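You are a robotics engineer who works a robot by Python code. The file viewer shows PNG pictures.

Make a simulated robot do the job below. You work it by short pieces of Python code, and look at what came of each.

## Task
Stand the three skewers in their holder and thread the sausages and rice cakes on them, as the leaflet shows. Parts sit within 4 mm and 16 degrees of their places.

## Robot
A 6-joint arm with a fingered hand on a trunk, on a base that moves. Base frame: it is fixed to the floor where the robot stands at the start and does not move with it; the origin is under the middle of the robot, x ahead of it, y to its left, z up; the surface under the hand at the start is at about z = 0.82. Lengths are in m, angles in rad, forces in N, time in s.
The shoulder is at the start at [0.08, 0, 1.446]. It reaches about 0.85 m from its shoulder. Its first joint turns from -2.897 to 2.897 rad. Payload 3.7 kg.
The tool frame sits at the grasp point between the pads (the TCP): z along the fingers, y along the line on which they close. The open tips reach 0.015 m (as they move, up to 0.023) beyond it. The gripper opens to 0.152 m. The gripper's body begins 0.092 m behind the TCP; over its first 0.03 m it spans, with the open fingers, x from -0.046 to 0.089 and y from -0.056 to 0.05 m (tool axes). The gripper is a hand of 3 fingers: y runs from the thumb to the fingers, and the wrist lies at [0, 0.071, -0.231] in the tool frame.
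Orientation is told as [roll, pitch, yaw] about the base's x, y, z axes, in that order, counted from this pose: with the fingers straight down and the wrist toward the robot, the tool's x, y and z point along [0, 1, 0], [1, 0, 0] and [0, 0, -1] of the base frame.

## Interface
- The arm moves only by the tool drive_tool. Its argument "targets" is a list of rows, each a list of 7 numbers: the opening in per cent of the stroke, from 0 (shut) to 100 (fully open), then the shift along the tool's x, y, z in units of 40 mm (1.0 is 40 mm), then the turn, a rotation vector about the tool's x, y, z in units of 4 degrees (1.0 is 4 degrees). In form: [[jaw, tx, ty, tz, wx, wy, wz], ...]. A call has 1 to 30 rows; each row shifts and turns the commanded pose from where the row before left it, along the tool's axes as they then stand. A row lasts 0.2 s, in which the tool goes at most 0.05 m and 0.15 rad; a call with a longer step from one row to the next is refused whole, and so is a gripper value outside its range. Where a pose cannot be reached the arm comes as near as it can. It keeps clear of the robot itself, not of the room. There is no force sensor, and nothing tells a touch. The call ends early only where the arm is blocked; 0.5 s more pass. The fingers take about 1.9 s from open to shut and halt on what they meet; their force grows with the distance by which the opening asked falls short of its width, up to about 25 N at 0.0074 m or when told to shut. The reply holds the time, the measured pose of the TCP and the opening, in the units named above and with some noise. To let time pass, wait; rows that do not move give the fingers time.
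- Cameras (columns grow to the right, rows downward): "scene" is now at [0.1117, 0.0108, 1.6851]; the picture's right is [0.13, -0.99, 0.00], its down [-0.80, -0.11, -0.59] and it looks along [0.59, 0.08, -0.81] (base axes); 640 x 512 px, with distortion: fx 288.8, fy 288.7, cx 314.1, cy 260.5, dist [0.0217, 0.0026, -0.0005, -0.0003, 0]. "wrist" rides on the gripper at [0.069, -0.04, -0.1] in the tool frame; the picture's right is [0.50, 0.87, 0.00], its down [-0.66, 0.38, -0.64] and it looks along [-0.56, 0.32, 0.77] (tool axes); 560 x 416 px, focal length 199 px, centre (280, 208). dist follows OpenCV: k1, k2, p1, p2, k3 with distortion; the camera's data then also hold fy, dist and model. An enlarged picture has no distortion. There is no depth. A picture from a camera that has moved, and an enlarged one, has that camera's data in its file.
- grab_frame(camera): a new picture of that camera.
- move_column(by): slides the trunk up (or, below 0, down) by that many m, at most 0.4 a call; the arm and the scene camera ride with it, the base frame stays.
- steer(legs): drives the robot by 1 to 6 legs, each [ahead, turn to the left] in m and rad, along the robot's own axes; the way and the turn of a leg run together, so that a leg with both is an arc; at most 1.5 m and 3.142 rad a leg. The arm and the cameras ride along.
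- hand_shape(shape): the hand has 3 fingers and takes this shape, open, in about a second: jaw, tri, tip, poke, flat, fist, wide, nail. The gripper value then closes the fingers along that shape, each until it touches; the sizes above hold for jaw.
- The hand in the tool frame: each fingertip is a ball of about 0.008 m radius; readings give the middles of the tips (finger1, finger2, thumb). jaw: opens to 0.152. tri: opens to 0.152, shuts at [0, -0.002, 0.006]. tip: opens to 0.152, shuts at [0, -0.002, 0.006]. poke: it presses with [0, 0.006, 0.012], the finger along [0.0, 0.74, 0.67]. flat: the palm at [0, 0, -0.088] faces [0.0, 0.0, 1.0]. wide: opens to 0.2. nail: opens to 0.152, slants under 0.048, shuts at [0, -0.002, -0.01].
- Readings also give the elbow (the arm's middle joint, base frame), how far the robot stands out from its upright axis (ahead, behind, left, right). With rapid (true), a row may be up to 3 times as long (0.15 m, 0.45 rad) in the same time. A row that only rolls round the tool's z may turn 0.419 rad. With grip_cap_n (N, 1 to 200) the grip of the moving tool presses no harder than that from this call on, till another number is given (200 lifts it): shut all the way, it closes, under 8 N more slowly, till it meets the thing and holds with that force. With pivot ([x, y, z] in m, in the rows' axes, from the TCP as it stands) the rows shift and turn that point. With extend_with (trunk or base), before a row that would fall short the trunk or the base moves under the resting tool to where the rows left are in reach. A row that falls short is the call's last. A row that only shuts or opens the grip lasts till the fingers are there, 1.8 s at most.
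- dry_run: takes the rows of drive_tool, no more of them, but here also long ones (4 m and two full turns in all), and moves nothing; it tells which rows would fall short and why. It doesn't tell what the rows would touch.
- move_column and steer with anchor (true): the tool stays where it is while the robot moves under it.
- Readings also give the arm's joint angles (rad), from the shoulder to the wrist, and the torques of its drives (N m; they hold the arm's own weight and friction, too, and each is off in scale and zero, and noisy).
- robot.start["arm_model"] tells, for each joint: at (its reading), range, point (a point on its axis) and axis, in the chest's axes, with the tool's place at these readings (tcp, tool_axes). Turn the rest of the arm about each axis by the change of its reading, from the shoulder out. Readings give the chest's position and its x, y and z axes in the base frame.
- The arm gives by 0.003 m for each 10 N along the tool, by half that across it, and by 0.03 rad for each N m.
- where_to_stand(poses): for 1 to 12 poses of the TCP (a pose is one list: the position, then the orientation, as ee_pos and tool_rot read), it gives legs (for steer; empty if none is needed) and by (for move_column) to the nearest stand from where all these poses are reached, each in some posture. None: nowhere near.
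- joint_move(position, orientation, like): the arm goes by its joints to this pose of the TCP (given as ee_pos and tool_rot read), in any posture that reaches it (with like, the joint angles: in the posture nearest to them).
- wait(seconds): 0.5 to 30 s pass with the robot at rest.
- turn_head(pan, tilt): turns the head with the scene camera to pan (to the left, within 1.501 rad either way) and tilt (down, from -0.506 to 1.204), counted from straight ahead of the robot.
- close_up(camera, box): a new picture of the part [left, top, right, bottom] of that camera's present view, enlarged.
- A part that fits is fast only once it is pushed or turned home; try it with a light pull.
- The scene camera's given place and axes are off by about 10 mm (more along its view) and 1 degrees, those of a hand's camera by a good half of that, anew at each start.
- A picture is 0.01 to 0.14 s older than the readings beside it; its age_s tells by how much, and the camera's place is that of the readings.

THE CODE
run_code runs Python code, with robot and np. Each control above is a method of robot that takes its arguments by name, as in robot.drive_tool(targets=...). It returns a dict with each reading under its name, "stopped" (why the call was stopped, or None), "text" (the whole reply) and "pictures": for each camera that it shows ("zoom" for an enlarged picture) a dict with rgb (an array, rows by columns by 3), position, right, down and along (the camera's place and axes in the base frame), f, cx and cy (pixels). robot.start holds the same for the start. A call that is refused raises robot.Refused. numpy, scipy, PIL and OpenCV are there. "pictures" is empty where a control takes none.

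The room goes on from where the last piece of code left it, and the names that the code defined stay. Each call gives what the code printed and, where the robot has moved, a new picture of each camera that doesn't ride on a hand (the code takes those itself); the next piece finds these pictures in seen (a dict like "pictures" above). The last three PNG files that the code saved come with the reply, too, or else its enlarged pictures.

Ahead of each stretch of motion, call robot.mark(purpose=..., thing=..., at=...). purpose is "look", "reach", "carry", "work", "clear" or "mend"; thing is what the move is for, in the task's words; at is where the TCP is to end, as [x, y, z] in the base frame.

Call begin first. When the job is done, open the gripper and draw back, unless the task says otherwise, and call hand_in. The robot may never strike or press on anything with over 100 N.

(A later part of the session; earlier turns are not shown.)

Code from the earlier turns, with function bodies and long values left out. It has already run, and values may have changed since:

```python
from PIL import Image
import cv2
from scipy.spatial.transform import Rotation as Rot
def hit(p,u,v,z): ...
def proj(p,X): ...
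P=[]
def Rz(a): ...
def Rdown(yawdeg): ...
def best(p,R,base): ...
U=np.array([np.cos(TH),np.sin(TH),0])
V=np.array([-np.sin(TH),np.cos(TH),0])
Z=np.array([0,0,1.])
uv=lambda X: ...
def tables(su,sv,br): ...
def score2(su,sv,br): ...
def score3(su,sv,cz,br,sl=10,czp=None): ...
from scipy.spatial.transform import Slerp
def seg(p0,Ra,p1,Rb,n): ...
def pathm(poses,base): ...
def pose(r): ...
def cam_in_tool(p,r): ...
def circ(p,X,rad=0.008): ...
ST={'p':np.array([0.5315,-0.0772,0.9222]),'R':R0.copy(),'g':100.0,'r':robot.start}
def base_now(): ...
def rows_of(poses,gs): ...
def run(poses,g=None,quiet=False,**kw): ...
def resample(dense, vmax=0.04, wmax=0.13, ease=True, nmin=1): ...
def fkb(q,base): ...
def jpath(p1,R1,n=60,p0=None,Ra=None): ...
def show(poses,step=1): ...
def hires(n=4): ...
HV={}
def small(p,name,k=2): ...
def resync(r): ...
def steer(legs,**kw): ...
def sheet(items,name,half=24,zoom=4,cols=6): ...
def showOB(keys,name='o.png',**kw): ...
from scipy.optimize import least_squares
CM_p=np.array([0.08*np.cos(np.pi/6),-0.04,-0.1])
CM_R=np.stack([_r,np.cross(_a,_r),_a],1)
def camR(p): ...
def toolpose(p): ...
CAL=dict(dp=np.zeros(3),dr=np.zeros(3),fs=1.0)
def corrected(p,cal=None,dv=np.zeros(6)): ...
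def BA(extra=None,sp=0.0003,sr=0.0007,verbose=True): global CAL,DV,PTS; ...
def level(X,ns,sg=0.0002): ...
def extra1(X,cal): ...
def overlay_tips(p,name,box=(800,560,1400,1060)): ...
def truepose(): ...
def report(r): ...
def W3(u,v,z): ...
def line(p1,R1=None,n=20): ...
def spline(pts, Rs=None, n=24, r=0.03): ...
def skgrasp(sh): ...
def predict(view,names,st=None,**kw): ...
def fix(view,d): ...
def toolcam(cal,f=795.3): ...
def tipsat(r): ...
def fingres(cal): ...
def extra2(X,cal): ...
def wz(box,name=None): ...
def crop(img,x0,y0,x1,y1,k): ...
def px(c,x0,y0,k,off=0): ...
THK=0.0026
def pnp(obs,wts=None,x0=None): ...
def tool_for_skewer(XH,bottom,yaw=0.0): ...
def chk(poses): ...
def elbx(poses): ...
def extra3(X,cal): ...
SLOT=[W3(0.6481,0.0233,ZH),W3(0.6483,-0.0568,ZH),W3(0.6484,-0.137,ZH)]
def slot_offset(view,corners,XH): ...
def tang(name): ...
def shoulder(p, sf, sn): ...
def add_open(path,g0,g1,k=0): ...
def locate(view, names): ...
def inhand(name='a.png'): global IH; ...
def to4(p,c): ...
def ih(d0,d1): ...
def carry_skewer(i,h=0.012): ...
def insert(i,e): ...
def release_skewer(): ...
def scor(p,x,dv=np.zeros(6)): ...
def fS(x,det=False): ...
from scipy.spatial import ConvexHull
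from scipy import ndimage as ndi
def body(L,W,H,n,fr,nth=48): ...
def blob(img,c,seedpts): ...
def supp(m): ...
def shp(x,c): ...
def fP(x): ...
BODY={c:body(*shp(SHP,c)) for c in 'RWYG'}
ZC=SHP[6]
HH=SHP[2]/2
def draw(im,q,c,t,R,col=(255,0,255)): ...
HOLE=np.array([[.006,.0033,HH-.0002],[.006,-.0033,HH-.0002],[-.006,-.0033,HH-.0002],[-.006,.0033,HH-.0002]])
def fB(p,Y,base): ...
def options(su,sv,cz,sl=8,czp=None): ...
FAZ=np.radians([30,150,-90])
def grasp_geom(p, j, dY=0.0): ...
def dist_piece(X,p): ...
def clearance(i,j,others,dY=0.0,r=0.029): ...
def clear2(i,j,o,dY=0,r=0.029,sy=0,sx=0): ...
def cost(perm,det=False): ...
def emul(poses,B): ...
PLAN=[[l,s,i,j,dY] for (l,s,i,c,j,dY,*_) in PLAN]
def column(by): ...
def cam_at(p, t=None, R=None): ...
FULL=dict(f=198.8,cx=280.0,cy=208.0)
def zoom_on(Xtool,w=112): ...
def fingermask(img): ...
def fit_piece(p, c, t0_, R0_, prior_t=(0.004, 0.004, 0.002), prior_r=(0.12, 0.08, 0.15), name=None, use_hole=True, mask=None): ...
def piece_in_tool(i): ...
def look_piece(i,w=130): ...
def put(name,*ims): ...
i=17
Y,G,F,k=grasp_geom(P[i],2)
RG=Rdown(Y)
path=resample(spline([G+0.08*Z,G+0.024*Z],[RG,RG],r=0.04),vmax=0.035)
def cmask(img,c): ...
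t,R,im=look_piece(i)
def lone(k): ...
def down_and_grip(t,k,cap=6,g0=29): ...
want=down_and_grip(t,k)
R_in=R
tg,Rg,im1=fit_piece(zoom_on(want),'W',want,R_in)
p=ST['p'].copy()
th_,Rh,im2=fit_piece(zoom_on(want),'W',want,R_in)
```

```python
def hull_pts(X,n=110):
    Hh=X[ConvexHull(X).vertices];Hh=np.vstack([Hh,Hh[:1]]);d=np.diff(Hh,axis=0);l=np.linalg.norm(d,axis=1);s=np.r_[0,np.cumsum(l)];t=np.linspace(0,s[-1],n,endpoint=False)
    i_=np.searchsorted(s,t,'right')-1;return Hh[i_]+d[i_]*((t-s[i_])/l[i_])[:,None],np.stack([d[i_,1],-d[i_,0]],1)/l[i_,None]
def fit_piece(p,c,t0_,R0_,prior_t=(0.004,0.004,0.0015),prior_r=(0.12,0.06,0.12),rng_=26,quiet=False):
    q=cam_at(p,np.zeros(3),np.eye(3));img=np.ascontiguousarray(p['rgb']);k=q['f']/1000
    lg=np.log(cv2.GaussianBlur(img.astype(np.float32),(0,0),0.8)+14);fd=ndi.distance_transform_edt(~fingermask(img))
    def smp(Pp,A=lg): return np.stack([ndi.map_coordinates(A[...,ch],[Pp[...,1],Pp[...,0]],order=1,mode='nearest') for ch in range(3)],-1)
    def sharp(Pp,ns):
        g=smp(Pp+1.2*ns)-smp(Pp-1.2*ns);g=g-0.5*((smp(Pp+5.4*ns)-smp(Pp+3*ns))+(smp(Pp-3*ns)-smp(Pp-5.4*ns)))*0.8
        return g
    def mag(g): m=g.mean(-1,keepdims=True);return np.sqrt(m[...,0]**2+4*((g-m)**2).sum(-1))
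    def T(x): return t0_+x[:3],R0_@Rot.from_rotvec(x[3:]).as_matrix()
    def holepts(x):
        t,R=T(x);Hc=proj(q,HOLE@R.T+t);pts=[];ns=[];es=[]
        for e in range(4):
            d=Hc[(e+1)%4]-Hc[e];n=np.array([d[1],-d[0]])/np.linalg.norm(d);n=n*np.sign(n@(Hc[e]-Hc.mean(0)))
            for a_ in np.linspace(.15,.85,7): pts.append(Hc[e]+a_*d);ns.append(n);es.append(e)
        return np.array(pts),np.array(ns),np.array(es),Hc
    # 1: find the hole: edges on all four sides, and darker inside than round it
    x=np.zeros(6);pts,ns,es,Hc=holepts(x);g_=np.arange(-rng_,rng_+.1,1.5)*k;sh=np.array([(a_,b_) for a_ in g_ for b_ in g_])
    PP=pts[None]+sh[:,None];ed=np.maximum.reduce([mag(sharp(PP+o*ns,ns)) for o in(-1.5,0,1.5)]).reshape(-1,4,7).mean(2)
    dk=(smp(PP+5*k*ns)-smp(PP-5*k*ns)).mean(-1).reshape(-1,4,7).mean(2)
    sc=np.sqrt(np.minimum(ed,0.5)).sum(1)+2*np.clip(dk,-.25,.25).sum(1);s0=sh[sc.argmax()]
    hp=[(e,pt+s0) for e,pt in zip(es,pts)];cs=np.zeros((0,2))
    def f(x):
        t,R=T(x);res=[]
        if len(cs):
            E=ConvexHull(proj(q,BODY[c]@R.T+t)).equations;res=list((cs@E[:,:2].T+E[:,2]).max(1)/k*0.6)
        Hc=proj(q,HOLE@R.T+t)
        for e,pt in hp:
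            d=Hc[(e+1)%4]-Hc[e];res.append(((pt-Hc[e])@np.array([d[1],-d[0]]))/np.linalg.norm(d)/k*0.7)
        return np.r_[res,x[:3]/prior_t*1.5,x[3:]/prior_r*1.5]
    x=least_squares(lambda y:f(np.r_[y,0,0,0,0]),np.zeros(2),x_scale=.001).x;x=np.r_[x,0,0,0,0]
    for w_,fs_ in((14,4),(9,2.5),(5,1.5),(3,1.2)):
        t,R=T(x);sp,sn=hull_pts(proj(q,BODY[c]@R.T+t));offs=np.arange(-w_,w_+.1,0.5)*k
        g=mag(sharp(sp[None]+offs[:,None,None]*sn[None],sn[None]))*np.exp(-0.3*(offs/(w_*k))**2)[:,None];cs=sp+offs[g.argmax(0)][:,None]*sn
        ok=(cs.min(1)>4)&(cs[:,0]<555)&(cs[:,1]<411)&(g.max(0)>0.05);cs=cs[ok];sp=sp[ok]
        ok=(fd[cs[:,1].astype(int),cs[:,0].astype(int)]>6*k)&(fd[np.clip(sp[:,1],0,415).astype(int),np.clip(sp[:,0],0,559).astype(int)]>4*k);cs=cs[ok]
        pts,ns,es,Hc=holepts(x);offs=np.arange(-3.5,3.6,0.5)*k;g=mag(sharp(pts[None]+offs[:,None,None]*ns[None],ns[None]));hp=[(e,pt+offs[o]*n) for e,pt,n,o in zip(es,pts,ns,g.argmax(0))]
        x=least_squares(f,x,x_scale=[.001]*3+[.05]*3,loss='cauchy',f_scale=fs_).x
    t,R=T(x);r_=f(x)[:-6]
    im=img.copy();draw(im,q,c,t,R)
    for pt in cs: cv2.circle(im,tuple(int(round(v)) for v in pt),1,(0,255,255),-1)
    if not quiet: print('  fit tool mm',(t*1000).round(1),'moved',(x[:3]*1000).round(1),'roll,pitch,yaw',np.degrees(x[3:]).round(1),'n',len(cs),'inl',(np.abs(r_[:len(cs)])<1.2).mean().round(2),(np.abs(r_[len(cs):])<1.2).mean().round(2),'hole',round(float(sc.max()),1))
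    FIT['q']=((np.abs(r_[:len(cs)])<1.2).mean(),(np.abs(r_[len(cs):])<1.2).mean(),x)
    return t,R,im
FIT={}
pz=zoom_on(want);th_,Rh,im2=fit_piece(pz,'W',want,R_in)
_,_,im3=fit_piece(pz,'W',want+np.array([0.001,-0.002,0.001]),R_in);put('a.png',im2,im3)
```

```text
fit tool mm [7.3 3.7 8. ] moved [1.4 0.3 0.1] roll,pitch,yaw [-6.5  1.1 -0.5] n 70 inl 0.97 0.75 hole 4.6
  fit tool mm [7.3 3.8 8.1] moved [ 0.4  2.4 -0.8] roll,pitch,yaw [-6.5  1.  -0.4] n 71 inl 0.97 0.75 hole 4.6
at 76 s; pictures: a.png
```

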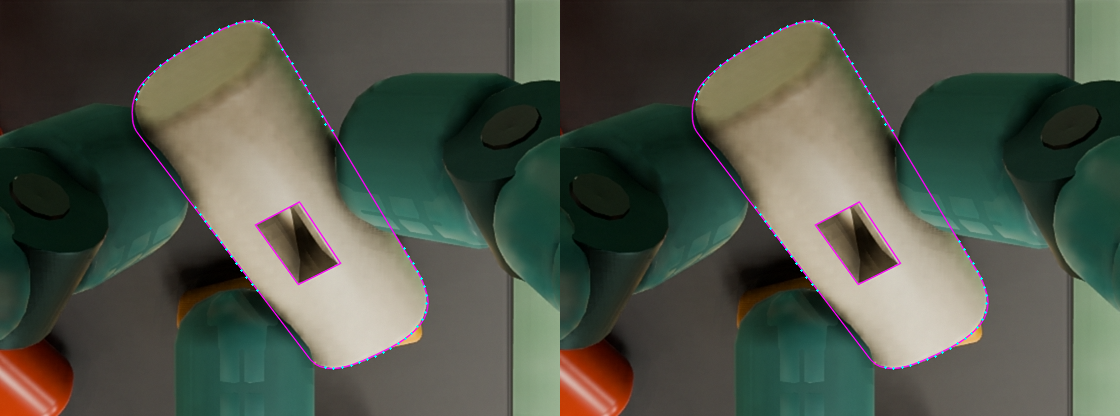

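```python
HOLE=np.array([[.0059,.0031,HH-.0002],[.0059,-.0031,HH-.0002],[-.0059,-.0031,HH-.0002],[-.0059,.0031,HH-.0002]])
ZTIP=1.0063;ZSH=0.8665
TIP=[W3(0.6529,0.0235,ZTIP),W3(0.6488,-0.0562,ZTIP),W3(0.6451,-0.136,ZTIP)]
def place_R(Rh,j,twist=0.0,level=1.0):
    # hand orientation that holds the part level and along the holder
    Rn=Rdown(11.8+60*(j%3));a=Rn@Rh[:,0];Rp=Rz(np.radians(11.8+90+(0 if a@V>0 else 180)))
    R=Rp@Rh.T;R=Slerp([0,1],Rot.from_matrix([Rz(np.radians(11.8+90)-np.arctan2(*(a*np.sign(a@V))[1::-1]))@Rn,R]))(level).as_matrix()
    return Rz(np.radians(twist))@R
def tcp_for(center,R,th): return np.array(center)-R@th
def viewdir(R):
    d=R@-(CM_p*[1,1,0]);d[2]=0;return d/np.linalg.norm(d)
def marg(p,R):
    q,m=best(p,R,base_now());return -1 if q is None or q[6]>0 else m
def carry(s,j,th,Rh,twist=0,level=1.0,off=0.02,go=True,hi=0.008,vmax=0.04):
    R1=place_R(Rh,j,twist,level);c1_=TIP[s]+Z*(HH+0.008)+off*viewdir(R1);p1=tcp_for(c1_,R1,th)
    sl=Slerp([0,1],Rot.from_matrix([ST['R'],R1]));p0=ST['p'];u0,v0=uv(p0);u1,v1=uv(p1);zt=p1[2]+hi
    vm=0.105;um=0.5*(u0+0.69) if u0>0.69 else 0.67
    pts=[W3(um,min(vm+0.02,max(v0-0.02,vm)),zt-0.012),W3(max(u1,0.675),0.07,zt)];fr=[0.62,0.8]
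    if s>0: pts.append(W3(max(u1,0.672),v1+0.035,zt));fr.append(0.97)
    elif v1>0.05: pts=pts[:1]
    pts.append(p1);fr=fr[:len(pts)-1]+[1.0]
    path=resample(spline(pts,[sl(x).as_matrix() for x in fr],r=0.04),vmax=vmax,wmax=0.13)
    ms=np.array([marg(*x) for x in path]);print('rows',len(path),'min margin',ms.min().round(2),'end',ms[-1].round(2),'tilt',np.degrees(np.arccos(-R1[2,2])).round(1))
    pc=np.array([p+R@th for p,R in path]);near=min(min(np.linalg.norm((c_-tp)[:2]) for tp in TIP) if c_[2]<ZTIP+HH+0.005 else 1 for c_ in pc);print('nearest skewer while low',round(near,3))
    d=robot.dry_run(targets=rows_of(path,[0]*len(path)))['text'].split('\n')[0]
    if 'every row' not in d or near<0.055 or not go: print(d);show(path,2);return False
    run(path);return True
TIPM=np.array([[a_*THK/2,b_*w_,z_] for a_ in(1,-1) for b_ in(1,-1) for w_,z_ in((0.0009,0),(0.00385,-0.0138),(0.00385,-0.03))])@np.stack([U,V,Z])
def draw_tip(im,q,tp,col=(255,0,255)):
    X=proj(q,TIPM+tp);cv2.polylines(im,[(X[ConvexHull(X).vertices]*16).astype(np.int32)],True,col,1,cv2.LINE_AA,4)
    X=proj(q,(TIPM+tp)[[0,3,9,6]]);cv2.polylines(im,[(X*16).astype(np.int32)],True,col,1,cv2.LINE_AA,4)
th_,Rh,im2=fit_piece(pz,'W',want,R_in)
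if carry(0,2,th_,Rh):
    th2,Rh2,im1=fit_piece(zoom_on(want),'W',th_,Rh,rng_=10)
    pt=zoom_on(ST['R'].T@(TIP[0]-0.008*Z-ST['p']),60);im=np.ascontiguousarray(pt['rgb']).copy();draw_tip(im,cam_at(pt),TIP[0]);put('a.png',im1,pt['rgb'],im)
    wz([0,0,560,416],'b.png')
```

```text
fit tool mm [7.3 3.7 8.1] moved [1.4 0.3 0.2] roll,pitch,yaw [-5.4  0.9 -0.4] n 71 inl 0.97 0.75 hole 4.7
rows 7 min margin 0.3 end 0.31 tilt 5.2
nearest skewer while low 0.091
t 78.3 stop None uvz [0.673  0.0415] 1.032 err uvz mm [1.7 0.1 1.8] rot err [0.2  0.16 0.05] gap 0.024 chest 1.4778
  q [1.344, 0.134, 0.0, 2.049, -0.374, -1.658, -2.709] tips [[0.0214, 0.012, 0.0076], [-0.0163, 0.009, 0.0056], [-0.0002, -0.0168, 0.0062]]
  fit tool mm [7.5 3.7 8.1] moved [ 0.2 -0.1  0.1] roll,pitch,yaw [ 0.7  0.2 -0.1] n 71 inl 0.97 0.86 hole 4.6
at 78 s; pictures: scene, a.png, b.png
```

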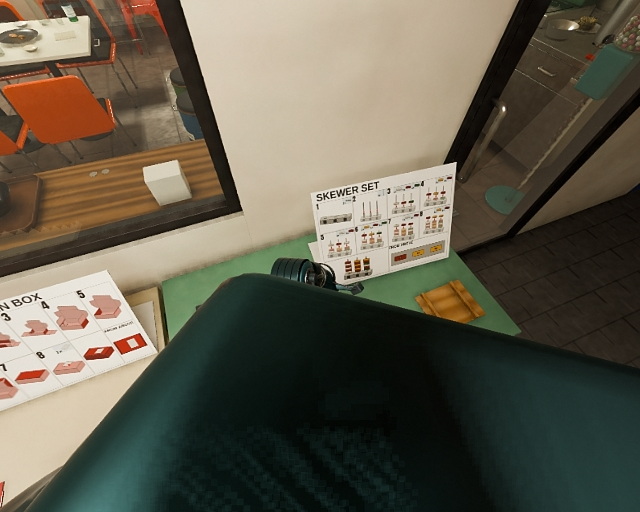

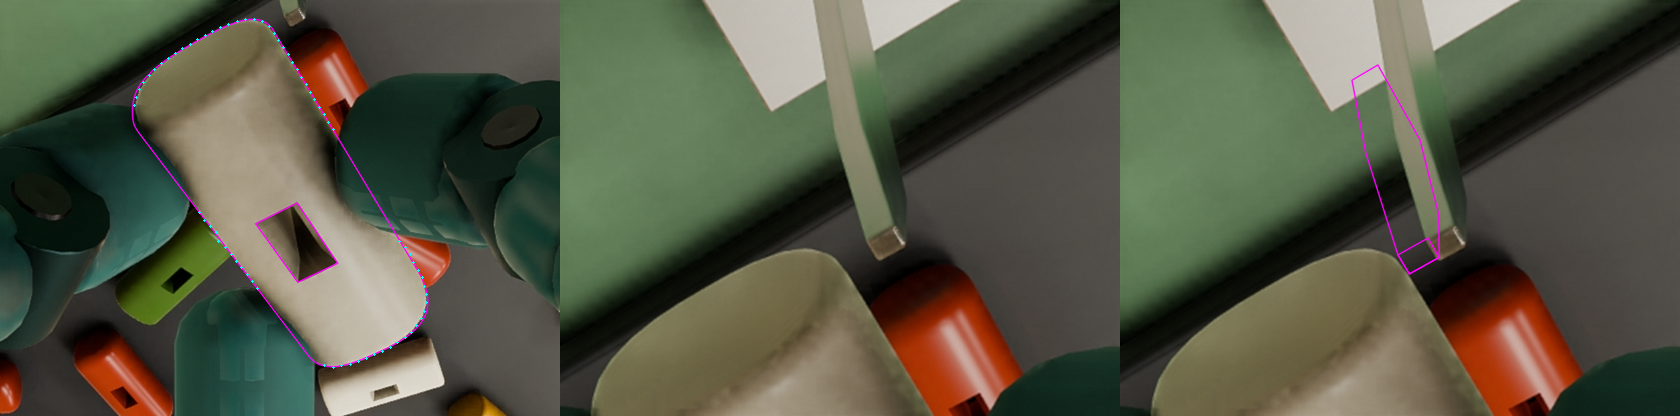

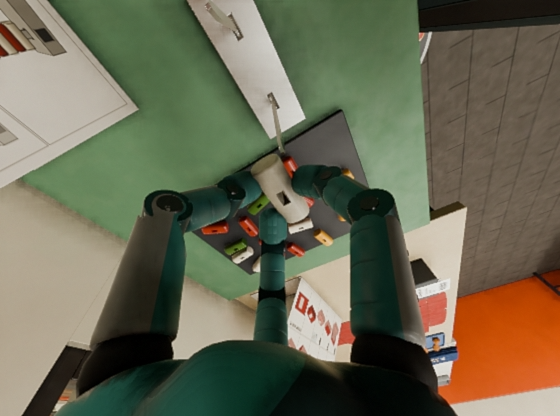

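```python
def fit_tip(p,tp0,rng_=45,dz=0.0):
    # the skewer's tip (commanded frame) from its outline; its height is taken as known
    q=cam_at(p);img=np.ascontiguousarray(p['rgb']);k=q['f']/1800;tp0=np.r_[tp0[:2],ZTIP+dz]
    lg=np.log(cv2.GaussianBlur(img.astype(np.float32),(0,0),0.9)+14)
    def smp(Pp): return np.stack([ndi.map_coordinates(lg[...,ch],[Pp[...,1],Pp[...,0]],order=1,mode='nearest') for ch in range(3)],-1)
    def mag(g): m=g.mean(-1,keepdims=True);return np.sqrt(m[...,0]**2+4*((g-m)**2).sum(-1))
    X=proj(q,TIPM+tp0);sp,sn=hull_pts(X,140);low=X[[2,5,8,11]].mean(0);top=X[[0,3,6,9]].mean(0);ax=(low-top)/np.linalg.norm(low-top)
    keep=(sp-top)@ax<np.linalg.norm(low-top)*0.72;sp,sn=sp[keep],sn[keep];w=np.where((sp-top)@ax<14*k,3.0,1.0)
    def score(sh): PP=sp[None]+sh[:,None];return (np.sqrt(np.minimum(mag(smp(PP+1.6*sn)-smp(PP-1.6*sn)),0.3))*w).sum(1)/w.sum()
    g_=np.arange(-rng_,rng_+.1,1.5)*k;sh=np.array([(a_,b_) for a_ in g_ for b_ in g_]);s0=sh[score(sh).argmax()]
    g_=np.arange(-2,2.1,0.5);sh=s0+np.array([(a_,b_) for a_ in g_ for b_ in g_]);sc=score(sh);s0=sh[sc.argmax()]
    tp=hit(q,*(proj(q,tp0)+s0),tp0[2]);im=img.copy();draw_tip(im,q,tp)
    print('  tip uv',uv(tp),'shift mm',(uv(tp-tp0)*1000).round(1),'score',sc.max().round(2));return tp,im
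tp,im=fit_tip(pt,TIP[0],dz=-0.001)
def mouth(th,Rh,R): 
    d=R@Rh[:,2];return R@th-d*np.sign(d[2])*HH*0.8
R1=place_R(Rh2,2);pa=tp+Z*(0.006+0.2*HH)-mouth(th2,Rh2,R1);print('move',np.r_[uv(pa-ST['p']),(pa-ST['p'])[2]]*1000)
run(resample(line(pa,R1),vmax=0.012))
pt2=zoom_on(ST['R'].T@(tp-0.035*Z-ST['p']),75);im2=np.ascontiguousarray(pt2['rgb']).copy()
def draw_blade(im,q,tp,s):
    b=SLOT[s]+Z*0.0103
    for a_ in(1,-1):
        for b_ in(1,-1):
            o=a_*THK/2*U+b_*0.00385*V;X=proj(q,np.array([tp+(b-tp)*0.1+o,b+o]));cv2.polylines(im,[(X*16).astype(np.int32)],False,(255,0,255),1,cv2.LINE_AA,4)
draw_blade(im2,cam_at(pt2),tp,0);put('a.png',im,pt2['rgb'],im2)
```

```text
tip uv [0.6507 0.0241] shift mm [-2.2  0.6] score 0.51
move [-11.7387 -16.7872  -2.8354]
t 79.4 stop None uvz [0.6599 0.0256] 1.029 err uvz mm [0.3 0.9 1.6] rot err [ 0.17  0.05 -0.1 ] gap 0.024 chest 1.4778
  q [1.414, 0.115, 0.0, 2.059, -0.33, -1.623, -2.752] tips [[0.0214, 0.012, 0.0076], [-0.0163, 0.009, 0.0056], [-0.0002, -0.0168, 0.0062]]
at 79 s; pictures: scene, a.png
```

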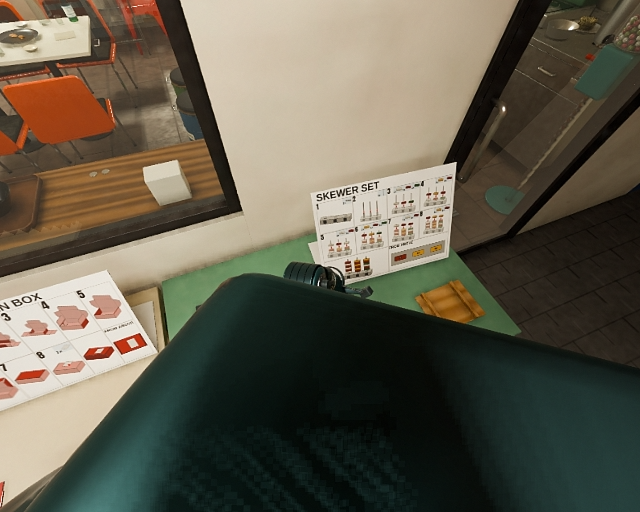

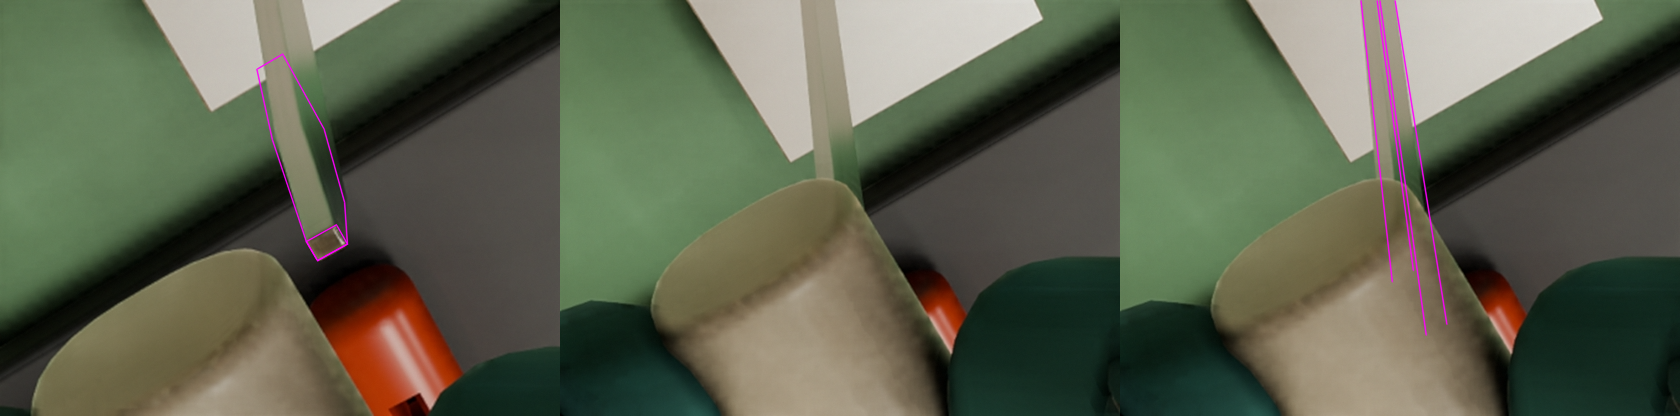

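```python
def axis(s,tp):
    d=(SLOT[s]-0.016*Z+W3(-0.0008,-0.0005,0))-tp;return d/abs(d[2])
ax=axis(0,tp);p=ST['p'].copy()
run([(p+ax*h,ST['R']) for h in(0.003,0.007,0.011,0.016,0.022,0.028)])
th3,Rh3,im1=fit_piece(zoom_on(want),'W',th2,Rh2,rng_=10);put('a.png',im1,zoom_on(want,70)['rgb'])
```

```text
t 81.1 stop None uvz [0.6597 0.0245] 0.9997 err uvz mm [0.7 0.1 0.3] rot err [ 0.08  0.16 -0.02] gap 0.0241 chest 1.4778
  q [1.415, 0.079, 0.0, 1.988, -0.33, -1.522, -2.719] tips [[0.0214, 0.012, 0.0076], [-0.0163, 0.009, 0.0056], [-0.0002, -0.0168, 0.0062]]
  fit tool mm [7.1 3.8 8.6] moved [-0.3  0.2  0.4] roll,pitch,yaw [-0.5 -0.1  0. ] n 71 inl 0.96 0.86 hole 4.8
at 81 s; pictures: scene, a.png
```

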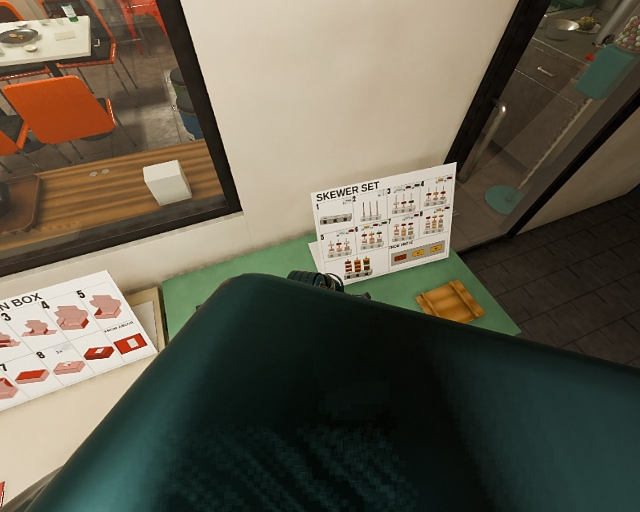

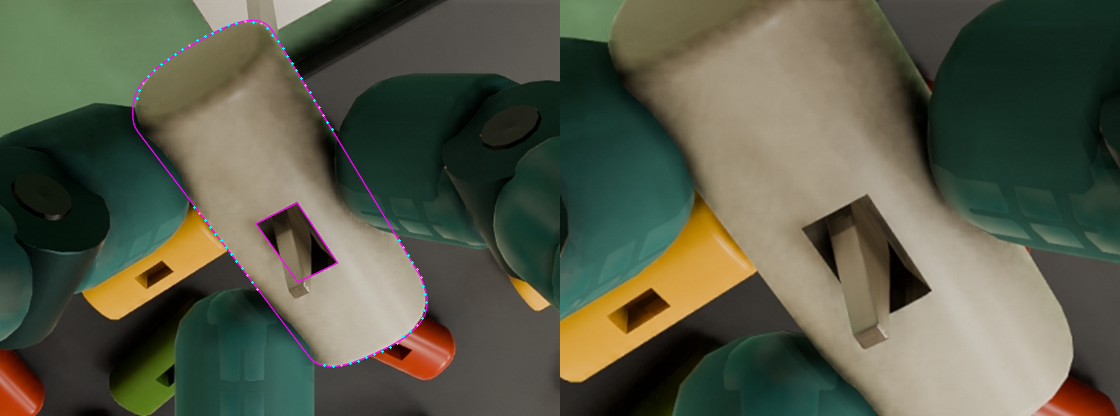

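```python
p=ST['p'].copy();D=p[2]-0.928
run([(p+ax*h,ST['R']) for h in(0.012,0.032,0.052,0.066,D)])
b1=wz([140,110,420,400])
robot.mark(purpose='clear',thing='white rice cake',at=(ST['p']+0.1*Z).tolist())
run([(ST['p'],ST['R'])],29)
b2=wz([140,110,420,400]);put('a.png',b1['rgb'],b2['rgb'])
```

```text
t 82.6 stop None uvz [0.6579 0.0245] 0.9267 err uvz mm [ 0.3  0.6 -1.3] rot err [ 0.14  0.24 -0.16] gap 0.0239 chest 1.4778
  q [1.421, 0.026, 0.0, 1.77, -0.344, -1.264, -2.632] tips [[0.0214, 0.012, 0.0076], [-0.0163, 0.009, 0.0056], [-0.0002, -0.0168, 0.0062]]
t 83.8 stop None uvz [0.6579 0.0244] 0.927 err uvz mm [ 0.4  0.6 -1. ] rot err [ 0.13  0.18 -0.14] gap 0.0438 chest 1.4778
  q [1.419, 0.026, 0.0, 1.772, -0.344, -1.265, -2.632] tips [[0.0269, 0.0156, 0.0066], [-0.0265, 0.0153, 0.0049], [0.0004, -0.0295, 0.0064]]
at 84 s; pictures: scene, a.png
```

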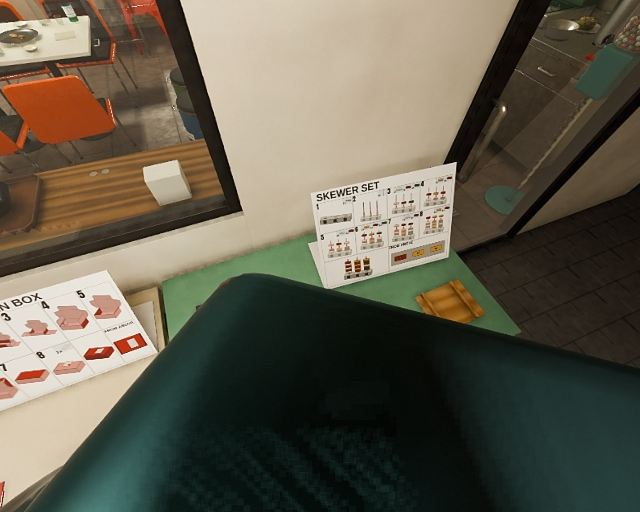

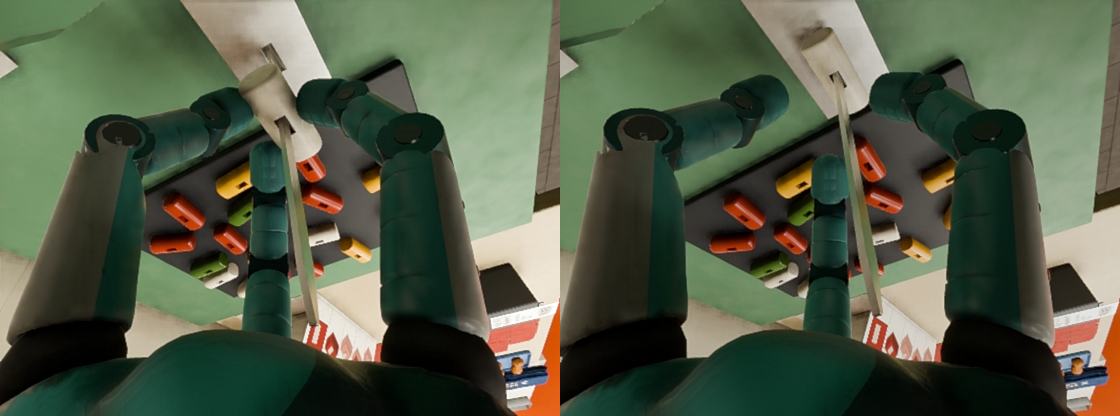

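```python
NAME={'W':'white rice cake','R':'sausage','Y':'yellow rice cake','G':'green rice cake'}
PITCH=0.0175
def seated(s,l,c):
    X=np.r_[SLOT[s][:2],ZSH+HH+l*PITCH];t0_=ST['R'].T@(X-ST['p']);Rp=ST['R'].T@Rz(np.radians(101.8))
    t,R,im=fit_piece(zoom_on(t0_,90),c,t0_,Rp,(0.004,0.004,0.006),quiet=True);Xw=ST['p']+ST['R']@t;print('  seated uvz',uv(Xw),Xw[2].round(4),'expected',X[2].round(4),'fit',np.round(FIT['q'][:2],2));return im
def go_pick(n,hover=0.024,shift=np.zeros(3),g=29,go=True):
    l,s,i,j,dY=PLAN[n];Y,G,F,k=grasp_geom(P[i],j,dY);RG=Rdown(Y);G=G+shift
    p0=ST['p'];u0,v0=uv(p0);ug,vg=uv(G);sl=Slerp([0,1],Rot.from_matrix([ST['R'],RG]));ang=(Rot.from_matrix(ST['R']).inv()*Rot.from_matrix(RG)).magnitude()
    top=W3(u0+0.001,v0,1.04);f0=min(0.3,0.3/max(ang,0.01))
    pts=[top];fr=[f0];um=u0+(ug-u0)*(0.085-v0)/(vg-v0)*0.7
    pts.append(W3(um,0.085,1.03));fr.append(f0+(1-f0)*(0.35 if v0>0 else 0.55))
    pts+=[G+Z*(hover+0.045),G+Z*hover];fr+=[1,1]
    path=resample(spline(pts,[sl(x).as_matrix() for x in fr],r=0.03),vmax=0.04,wmax=0.13)
    ms=np.array([marg(*x) for x in path]+[marg(G,RG)]);print('pick',i,'rows',len(path),'min margin',ms.min().round(2))
    d=robot.dry_run(targets=rows_of(path+[(G,RG)],[g]*(len(path)+1)))['text'].split('\n')[0]
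    if 'every row' not in d or not go: print(d);show(path,2);return None
    robot.mark(purpose='reach',thing=NAME[P[i]['c']],at=G.tolist())
    run(path,g,quiet=True);CUR.update(n=n,k=k,i=i,c=P[i]['c'],j=j,s=s,l=l,g=g)
    t,R,im=look_piece(i);CUR.update(t=t,R=R);return im
def fit_ok(tmax=0.004):
    a_,b_,x=FIT['q'];return a_>0.7 and b_>0.55 and np.abs(x[:3]).max()<tmax
def lift_and_fit():
    k,c,s=CUR['k'],CUR['c'],CUR['s'];want=0.0068*lone(k)+np.array([0,0,0.0079])
    robot.mark(purpose='carry',thing=NAME[c],at=[*SLOT[s][:2],0.93])
    p=ST['p'].copy();run([(p+Z*h,ST['R']) for h in(0.005,0.018,0.035,0.045)],quiet=True);print('  gap',ST['r']['finger_gap'],ST['r']['fingertips'])
    ax_=np.cross([0,0,1],lone(k));ax_=ax_*np.sign(ax_@CUR['R'][:,0]);R_in=np.stack([ax_,np.cross([0,0,-1],ax_),[0,0,-1]],1)
    th,Rh,im=fit_piece(zoom_on(want),c,want+0.001*lone(k),R_in);CUR.update(th=th,Rh=Rh,want=want);return im
def grip():
    k=CUR['k'];want=0.0068*lone(k)+np.array([0,0,0.0079]);G=ST['p']+ST['R']@(CUR['t']-want);R=ST['R'];h=(ST['p']-G)[2]
    run([(G+Z*x,R) for x in(h*0.7,h*0.3,0.0015,0,0,0)],[CUR['g']]*5+[0],grip_cap_n=6,quiet=True)
ZERR=[]
def hover_fit():
    s=CUR['s'];th,Rh,im1=fit_piece(zoom_on(CUR['want']),CUR['c'],CUR['th'],CUR['Rh'],rng_=10);CUR.update(th=th,Rh=Rh)
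    ez=(truepose()[0]-ST['p'])[2];ZERR.append(ez);dz=-(0.5*ez+0.5*np.mean(ZERR))
    pt=zoom_on(ST['R'].T@(TIP[s]-0.008*Z-ST['p']),60);tp,im=fit_tip(pt,TIP[s],dz=dz);CUR.update(tp=tp,pt=pt,dz=dz);return im1,im
CUR={};ZERR=[0.0018,0.0016,0.0003]
im0=seated(0,0,'W')
ima=go_pick(1)
if ima is not None:
    ims=[im0,ima]
    if fit_ok():
        grip();ims.append(lift_and_fit())
        if fit_ok(0.005) and carry(CUR['s'],CUR['j'],CUR['th'],CUR['Rh']): put('b.png',*hover_fit())
    put('a.png',*ims)
```

```text
seated uvz [0.6474 0.0215] 0.8799 expected 0.8751 fit [1.   0.71]
pick 13 rows 11 min margin 0.15
  fit tool mm [ 4.8  1.8 32.1] moved [-1.1 -1.6  0.2] roll,pitch,yaw [ 2.5  2.8 -2.3] n 110 inl 0.91 0.89 hole 4.8
  gap 0.0299 [[0.0187, 0.0104, 0.0058], [-0.0158, 0.009, 0.0045], [0.0, -0.0189, 0.0042]]
  fit tool mm [5.7 2.2 5.7] moved [-1.1 -1.7 -2.2] roll,pitch,yaw [-1.2  3.2  2.8] n 69 inl 0.91 1.0 hole 4.8
rows 10 min margin 0.22 end 0.22 tilt 3.4
nearest skewer while low 0.116
t 92.7 stop None uvz [ 0.6655 -0.0393] 1.026 err uvz mm [-0.2 -0.2 -2.5] rot err [0.3  0.22 0.13] gap 0.0299 chest 1.4778
  q [1.59, 0.206, 0.0, 1.925, -0.232, -1.536, -2.793] tips [[0.0187, 0.0104, 0.0058], [-0.0158, 0.009, 0.0045], [0.0, -0.0189, 0.0042]]
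  fit tool mm [5.7 2.1 5.7] moved [ 0.  -0.1 -0.1] roll,pitch,yaw [ 0.7 -0.5  0.4] n 64 inl 0.95 0.96 hole 4.8
  tip uv [ 0.6489 -0.0561] shift mm [0.1 0.1] score 0.45
at 93 s; pictures: scene, b.png, a.png
```

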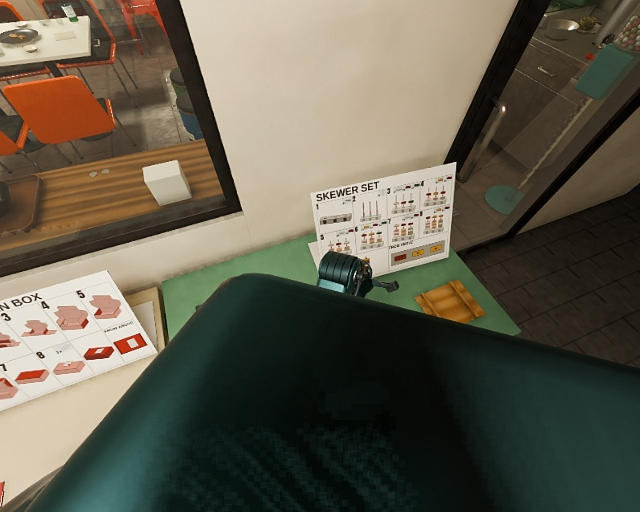

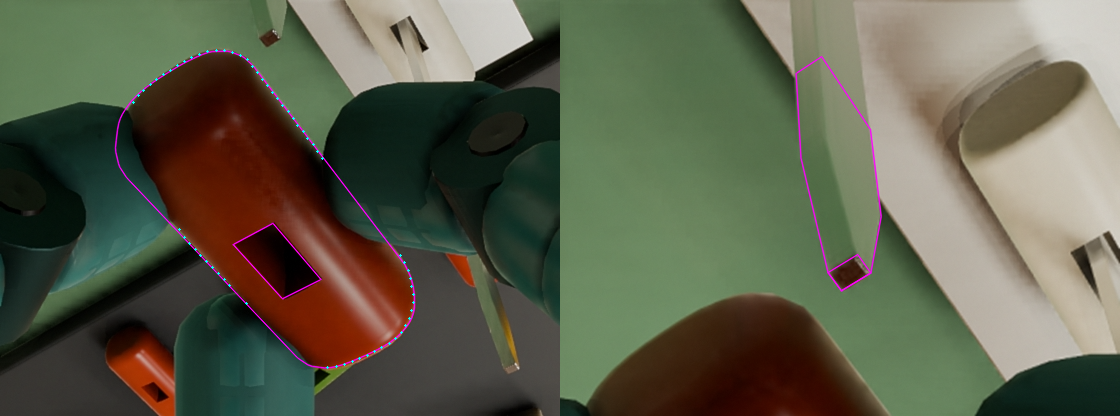

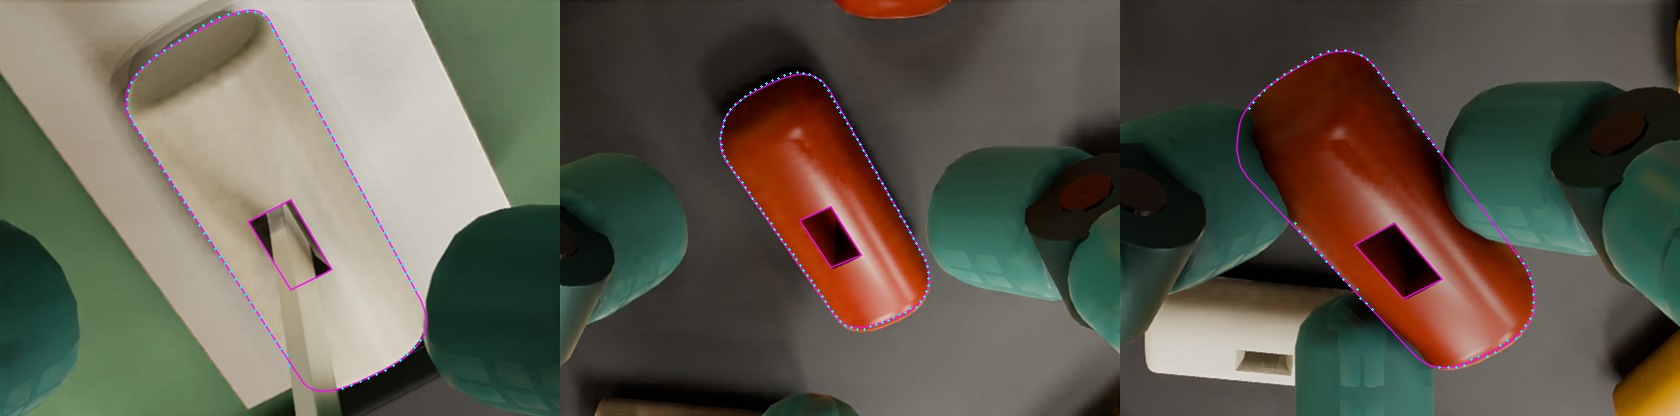

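```python
VW={'t0':[17,14,10,7,9,13,16,11,3],'i1':[17,13,9,7,6,5,11,3],'h1':[14,10,9,7,6,3],'r2':[14,10,9,5],'i2':[14,10,9,6]}
vn=list(VW);ids=sorted({i for v in VW.values() for i in v})
LG={v:np.log(cv2.GaussianBlur(HV[v]['rgb'].astype(np.float32),(0,0),0.6)+14) for v in vn};FD={v:ndi.distance_transform_edt(~fingermask(HV[v]['rgb'])) for v in vn}
def unp(x):
    B={c:body(x[0] if c=='W' else x[9],x[1],x[2],x[3]*1000,x[4] if c=='R' else x[5]) for c in 'RW'};hz=x[2]/2*(1-(x[8]/x[1])**(x[3]*1000))**(1/(x[3]*1000))
    Hm=np.array([[x[7]/2,x[8]/2,hz],[x[7]/2,-x[8]/2,hz],[-x[7]/2,-x[8]/2,hz],[-x[7]/2,x[8]/2,hz]])
    dv=x[10:10+6*len(vn)].reshape(-1,6);pp=x[10+6*len(vn):].reshape(-1,3);return B,Hm,dv,pp
def geo(x):
    B,Hm,dv,pp=unp(x);out={}
    for a_,v in enumerate(vn):
        q=corrected(HV[v],None,dv[a_])
        for i in VW[v]:
            z=pp[ids.index(i)];R=Rz(z[2]*10);t=np.array([z[0],z[1],x[6]]);out[v,i]=(proj(q,B['R' if P[i]['c']=='R' else 'W']@R.T+t),proj(q,Hm@R.T+t))
    return out
def edges(x,w_):
    out={}
    for (v,i),(X,Hc) in geo(x).items():
        smp=lambda Pp:np.stack([ndi.map_coordinates(LG[v][...,ch],[Pp[...,1],Pp[...,0]],order=1,mode='nearest') for ch in range(3)],-1)
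        def srch(sp,sn,w):
            offs=np.arange(-w,w+.1,0.25);PP=sp[None]+offs[:,None,None]*sn[None];g=np.exp(smp(PP+0.8*sn))**.7-np.exp(smp(PP-0.8*sn))**.7;m=g.mean(-1,keepdims=True);g=np.sqrt(m[...,0]**2+4*((g-m)**2).sum(-1));return sp+offs[g.argmax(0)][:,None]*sn,g.max(0)
        sp,sn=hull_pts(X,50);cs,g=srch(sp,sn,w_);ok=(cs.min(1)>3)&(g>1.0);cs=cs[ok];cs=cs[FD[v][cs[:,1].astype(int),cs[:,0].astype(int)]>8]
        hp=[]
        for e in range(4):
            d=Hc[(e+1)%4]-Hc[e];n=np.array([d[1],-d[0]])/np.linalg.norm(d);c_,g=srch(Hc[e]+np.outer([.25,.5,.75],d),np.tile(n,(3,1)),min(w_,3));hp.append(c_)
        out[v,i]=(cs,hp)
    return out
def fE(x):
    res=[]
    for key,(X,Hc) in geo(x).items():
        cs,hp=ED[key];E=ConvexHull(X).equations;res.append((cs@E[:,:2].T+E[:,2]).max(1))
        for e in range(4): d=Hc[(e+1)%4]-Hc[e];res.append((hp[e]-Hc[e])@np.array([d[1],-d[0]])/np.linalg.norm(d))
    res.append((unp(x)[2]/([0.0007]*3+[0.0015]*3)).ravel()*3);return np.concatenate(res)
x=np.r_[0.0503,0.0208,0.0172,0.0027,0.0051,0.0017,ZC,0.0118,0.0062,0.0503,np.zeros(6*len(vn)),np.ravel([[*P[i]['xy'],np.radians(P[i]['ang'])/10] for i in ids])]
for w_,fs_ in((9,3),(5,1.5),(3,1)):
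    ED=edges(x,w_);s=least_squares(fE,x,x_scale=0.001,loss='cauchy',f_scale=fs_,max_nfev=12);x=s.x
    print('L W H n frR frW zc hl hw Lr',(x[:10]*1000).round(2),np.median(np.abs(s.fun)).round(2))
print((unp(x)[2]*1000).round(1));XE=x
```

```text
L W H n frR frW zc hl hw Lr [ 50.46  21.15  18.93   2.63   5.48   2.24 840.79  11.7    6.13  50.45] 0.33
L W H n frR frW zc hl hw Lr [ 50.41  21.08  18.92   2.68   5.5    2.21 840.77  11.61   6.08  50.52] 0.28
L W H n frR frW zc hl hw Lr [ 50.31  21.03  18.88   2.7    5.54   2.19 841.19  11.63   6.06  50.48] 0.25
[[ 0.5  0.   0.1  0.  -6.5 -3.7]
 [-0.1 -0.3 -0.  -0.3 -0.1  0.1]
 [-0.1  0.  -0.1 -2.   1.7 -3.8]
 [-0.   1.6 -1.3 -0.7  0.3  0.2]
 [ 0.6  0.7  0.9  0.  -0.2 -0.1]]
at 93 s; pictures: none, as the robot has not moved
```

```python
BODY={c:body(0.0504,0.0210,0.0189,2.7,0.0055 if c=='R' else 0.0022) for c in 'RWYG'};HH=0.00945;ZC=0.8412;PITCH=0.0189;ZG=0.8488
hz=HH*(1-(6.1/21)**2.7)**(1/2.7);HOLE=np.array([[.0058,.00305,hz],[.0058,-.00305,hz],[-.0058,-.00305,hz],[-.0058,.00305,hz]])
_=fit_piece(pz,'W',want,R_in,prior_t=(0.004,0.004,0.003))
th,Rh,im1=fit_piece(zoom_on(CUR['want']),'R',CUR['th'],CUR['Rh'],prior_t=(0.004,0.004,0.003),rng_=10);CUR.update(th=th,Rh=Rh)
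print(np.degrees(np.arccos(-Rh[2,2])),ST['R']@Rh[:,2],uv(ST['R']@Rh[:,0]))
im0=seated(0,0,'W');put('a.png',im1,im0)
```

```text
fit tool mm [ 6.3  4.3 10.1] moved [0.4 0.9 2.2] roll,pitch,yaw [-4.6 -0.6  0.1] n 71 inl 0.99 0.57 hole 4.7
  fit tool mm [4.3 2.9 8.2] moved [-1.4  0.8  2.5] roll,pitch,yaw [-1.2 -1.6  0.7] n 67 inl 0.99 1.0 hole 4.8
1.9776166013141558 [-0.0016 -0.0371  0.9993] [-0.0235  0.9991]
  seated uvz [0.648  0.0222] 0.8786 expected 0.876 fit [1.   0.86]
at 93 s; pictures: a.png
```

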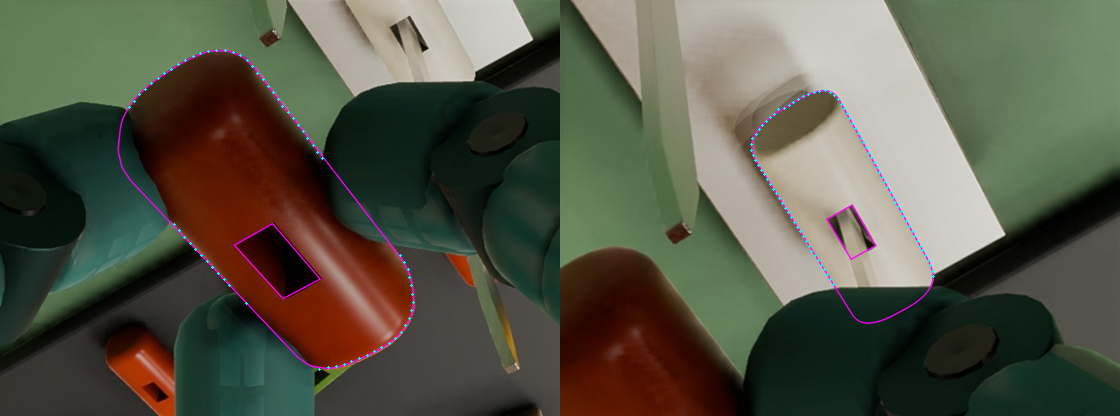

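```python
WZ=0.0075
def lift_and_fit():
    k,c,s=CUR['k'],CUR['c'],CUR['s'];want=0.0068*lone(k)+np.array([0,0,WZ])
    robot.mark(purpose='carry',thing=NAME[c],at=[*SLOT[s][:2],0.93])
    p=ST['p'].copy();run([(p+Z*h,ST['R']) for h in(0.005,0.018,0.035,0.045)],quiet=True);print('  gap',ST['r']['finger_gap'],ST['r']['fingertips'])
    ax_=np.cross([0,0,1],lone(k));ax_=ax_*np.sign(ax_@CUR['R'][:,0]);R_in=np.stack([ax_,np.cross([0,0,-1],ax_),[0,0,-1]],1)
    th,Rh,im=fit_piece(zoom_on(want),c,want,R_in,prior_t=(0.004,0.004,0.002));CUR.update(th=th,Rh=Rh,want=want);return im
def grip():
    k=CUR['k'];want=0.0068*lone(k)+np.array([0,0,WZ]);G=ST['p']+ST['R']@(CUR['t']-want);R=ST['R'];h=(ST['p']-G)[2]
    run([(G+Z*x,R) for x in(h*0.7,h*0.3,0.0015,0,0,0)],[CUR['g']]*5+[0],grip_cap_n=6,quiet=True)
def thread(twist=0,level=1.0):
    s,j,th,Rh,tp=CUR['s'],CUR['j'],CUR['th'],CUR['Rh'],CUR['tp'];ax=axis(s,tp)
    R1=place_R(Rh,j,twist,level);R2=place_R(Rh,j,min(twist,3),level);sl=Slerp([0,1],Rot.from_matrix([R1,R2]))
    at=lambda h,R:(tp+ax*h+Z*0.2*HH-mouth(th,Rh,R),R)
    pa=tp+Z*(0.005+0.2*HH)-mouth(th,Rh,R1)
    ps=resample(line(pa,R1),vmax=0.012)+[(pa-0.001*Z,R1)]+[at(h,sl(np.clip((h-0.004)/0.018,0,1)).as_matrix()) for h in(0.0,0.004,0.009,0.016,0.023)]
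    print('  thread margins',np.round([marg(*x) for x in ps],2));d=robot.dry_run(targets=rows_of(ps,[0]*len(ps)))['text'].split('\n')[0]
    if 'every row' not in d: print(d);return None
    run(ps,quiet=True);p=zoom_on(CUR['want']);t3,R3,im=fit_piece(p,CUR['c'],th,Rh,rng_=6);x=FIT['q'][2]
    CUR['ok']=np.abs(x[:3]).max()<0.002 and np.degrees(np.abs(x[3:])).max()<5;CUR['level']=level
    return p['rgb']
def slide_release():
    s,l,th,Rh,tp=CUR['s'],CUR['l'],CUR['th'],CUR['Rh'],CUR['tp'];ax=axis(s,tp);R2=place_R(Rh,CUR['j'],0,CUR['level'])
    c0=ST['p']+ST['R']@th;zc=max(ZSH+HH+l*PITCH+0.0008+CUR['dz'],0.9275+(R2@th)[2]);D=c0[2]-zc;sl=Slerp([0,1],Rot.from_matrix([ST['R'],R2]))
    n=int(np.ceil(D/0.018))+1;fr=0.5-0.5*np.cos(np.pi*(np.arange(1,n+1)+0.3)/(n+0.3));ps=[]
    for f_ in fr: R=sl(min(1,f_*2)).as_matrix();ps.append((c0+ax*D*f_-R@th,R))
    run(ps,quiet=True);robot.mark(purpose='clear',thing=NAME[CUR['c']],at=[*ST['p'][:2],1.04]);run([(ST['p'],ST['R'])],29,quiet=True)
    TIP[s]=np.r_[tp[:2],ZTIP];return seated(s,l,CUR['c'])
im=thread();ims=[im]
if im is not None and CUR['ok']: ims.append(slide_release())
put('a.png',*ims)
```

```text
thread margins [0.21 0.2  0.19 0.19 0.2  0.2  0.21 0.21 0.22]
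  fit tool mm [4.5 3.  8.3] moved [0.1 0.1 0. ] roll,pitch,yaw [ 1.5  0.2 -0.1] n 69 inl 0.93 0.93 hole 4.8
  seated uvz [ 0.65   -0.0562] 0.8755 expected 0.876 fit [0.95 0.61]
at 98 s; pictures: scene, a.png
```

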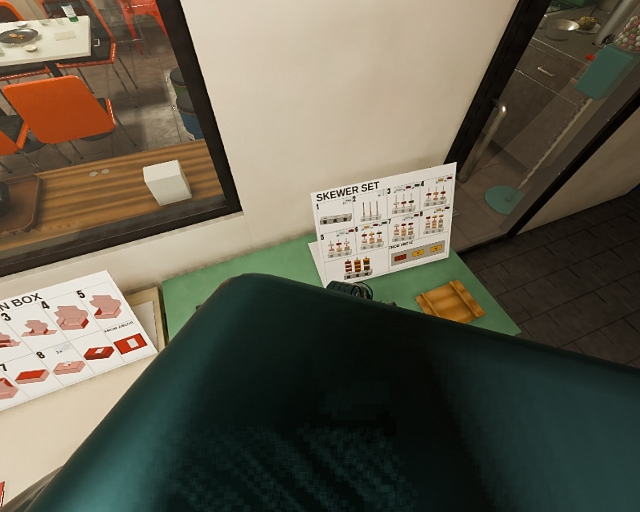

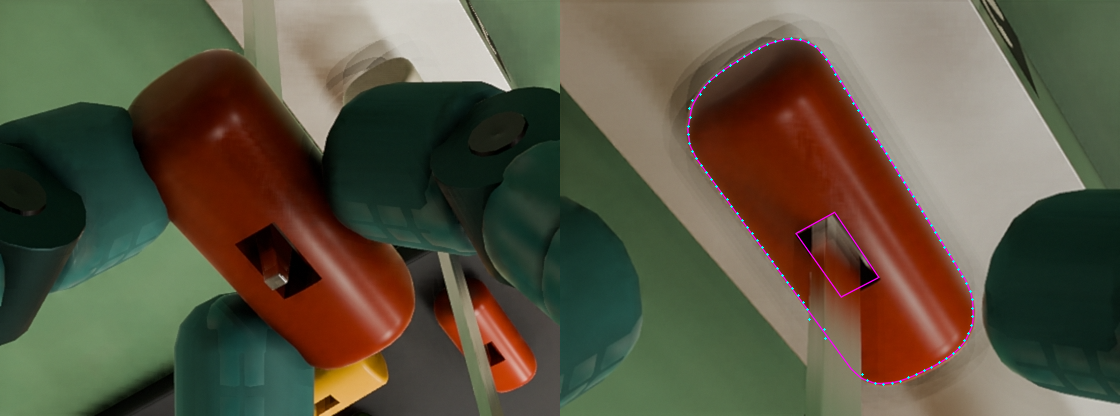

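```python
Y,G,F,k=grasp_geom(P[2],4)
xs=np.linspace(0.012,0.022,41);dd=[min(dist_piece(np.r_[P[2]['xy'],ZC]+F[k]*x_,P[o]) for o in(1,2)) for x_ in xs];xg=xs[np.argmax(dd)];print(xg,max(dd))
im=go_pick(2,shift=-F[k]*(0.030-xg-0.0068))
t1,R1_,im1=look_piece(1);put('a.png',im,im1)
```

```text
0.01625 0.005849999999999986
pick 2 rows 15 min margin 0.03
  fit tool mm [-11.4   6.1  29.7] moved [ 0.5 -0.8 -1.9] roll,pitch,yaw [ 0.1 -0.1  0.4] n 93 inl 1.0 1.0 hole 4.8
  fit tool mm [-43.1  15.3  33.3] moved [ 1.8 -2.   1.7] roll,pitch,yaw [  0.1 -12.7 -18.6] n 69 inl 0.83 0.57 hole 2.6
at 101 s; pictures: scene, a.png
```

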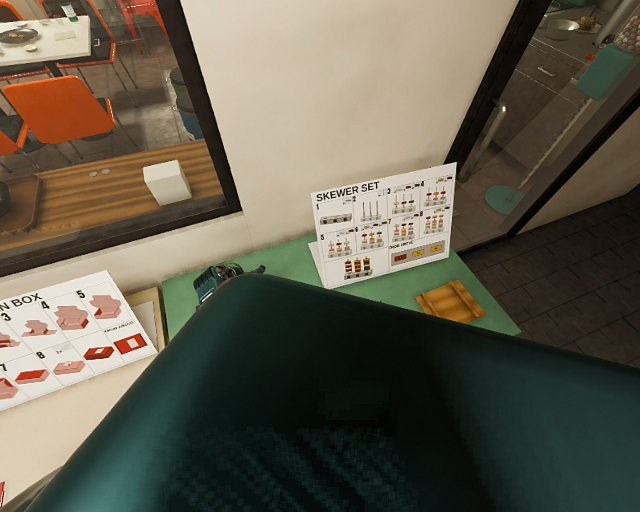

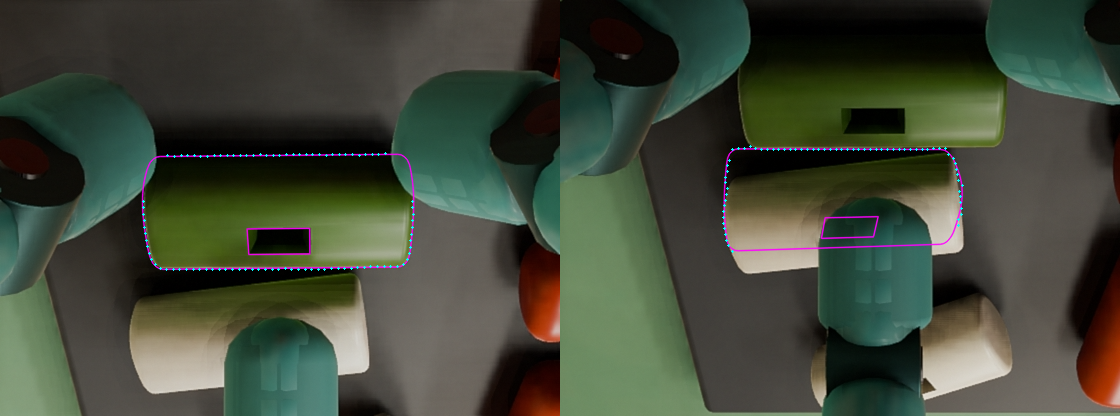

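```python
ctr=ST['p']+ST['R']@CUR['t'];Fk=ST['R']@lone(CUR['k']);axd=ST['R']@CUR['R'][:,0];axd[2]=0;axd*=np.sign(axd@U)/np.linalg.norm(axd)
def fin(axial,lat,h): return (ctr+axd*axial+Fk*(lat-0.030)+Z*(h+0.0063),ST['R'])
ps=[fin(0.012,0.017,0.021),fin(0.024,0.0175,0.015),fin(0.026,0.0175,0.008),fin(0.026,0.0175,0.003),fin(0.025,0.0172,0.0014),fin(0.019,0.0148,0.0013),fin(0.011,0.0130,0.0013),fin(0.003,0.0122,0.0013),fin(-0.001,0.012,0.0013)]
print(np.round([marg(*x) for x in ps],2));d=robot.dry_run(targets=rows_of(ps,[29]*len(ps)))['text'].split('\n')[0];print(d)
if 'every row' in d:
    run(ps,29)
    t0_=0.0115*lone(CUR['k'])+[0,0,WZ];p=zoom_on(t0_,150);t,R,im=fit_piece(p,'G',t0_,CUR['R'],(0.006,0.006,0.001),(0.1,0.02,0.2),rng_=40);put('a.png',im)
```

```text
[ 0.7   0.54  0.38 -1.   -1.    0.42  0.56  0.66  0.7 ]
every row is in reach
t 103.1 stop None uvz [0.8649 0.2185] 0.8493 err uvz mm [-0.6  1.2 -1.4] rot err [ 0.19  0.03 -0.2 ] gap 0.0432 chest 1.4778
  q [0.853, 0.504, 0.0, 0.75, -0.538, -0.707, -2.278] tips [[0.0263, 0.0147, 0.0065], [-0.0265, 0.0151, 0.0063], [0.0006, -0.0308, 0.0063]]
  fit tool mm [-8.7  6.6  8.5] moved [1.2 0.9 1. ] roll,pitch,yaw [ -0.9  -0.6 -12.6] n 102 inl 0.98 0.93 hole 4.8
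at 103 s; pictures: scene, a.png
```

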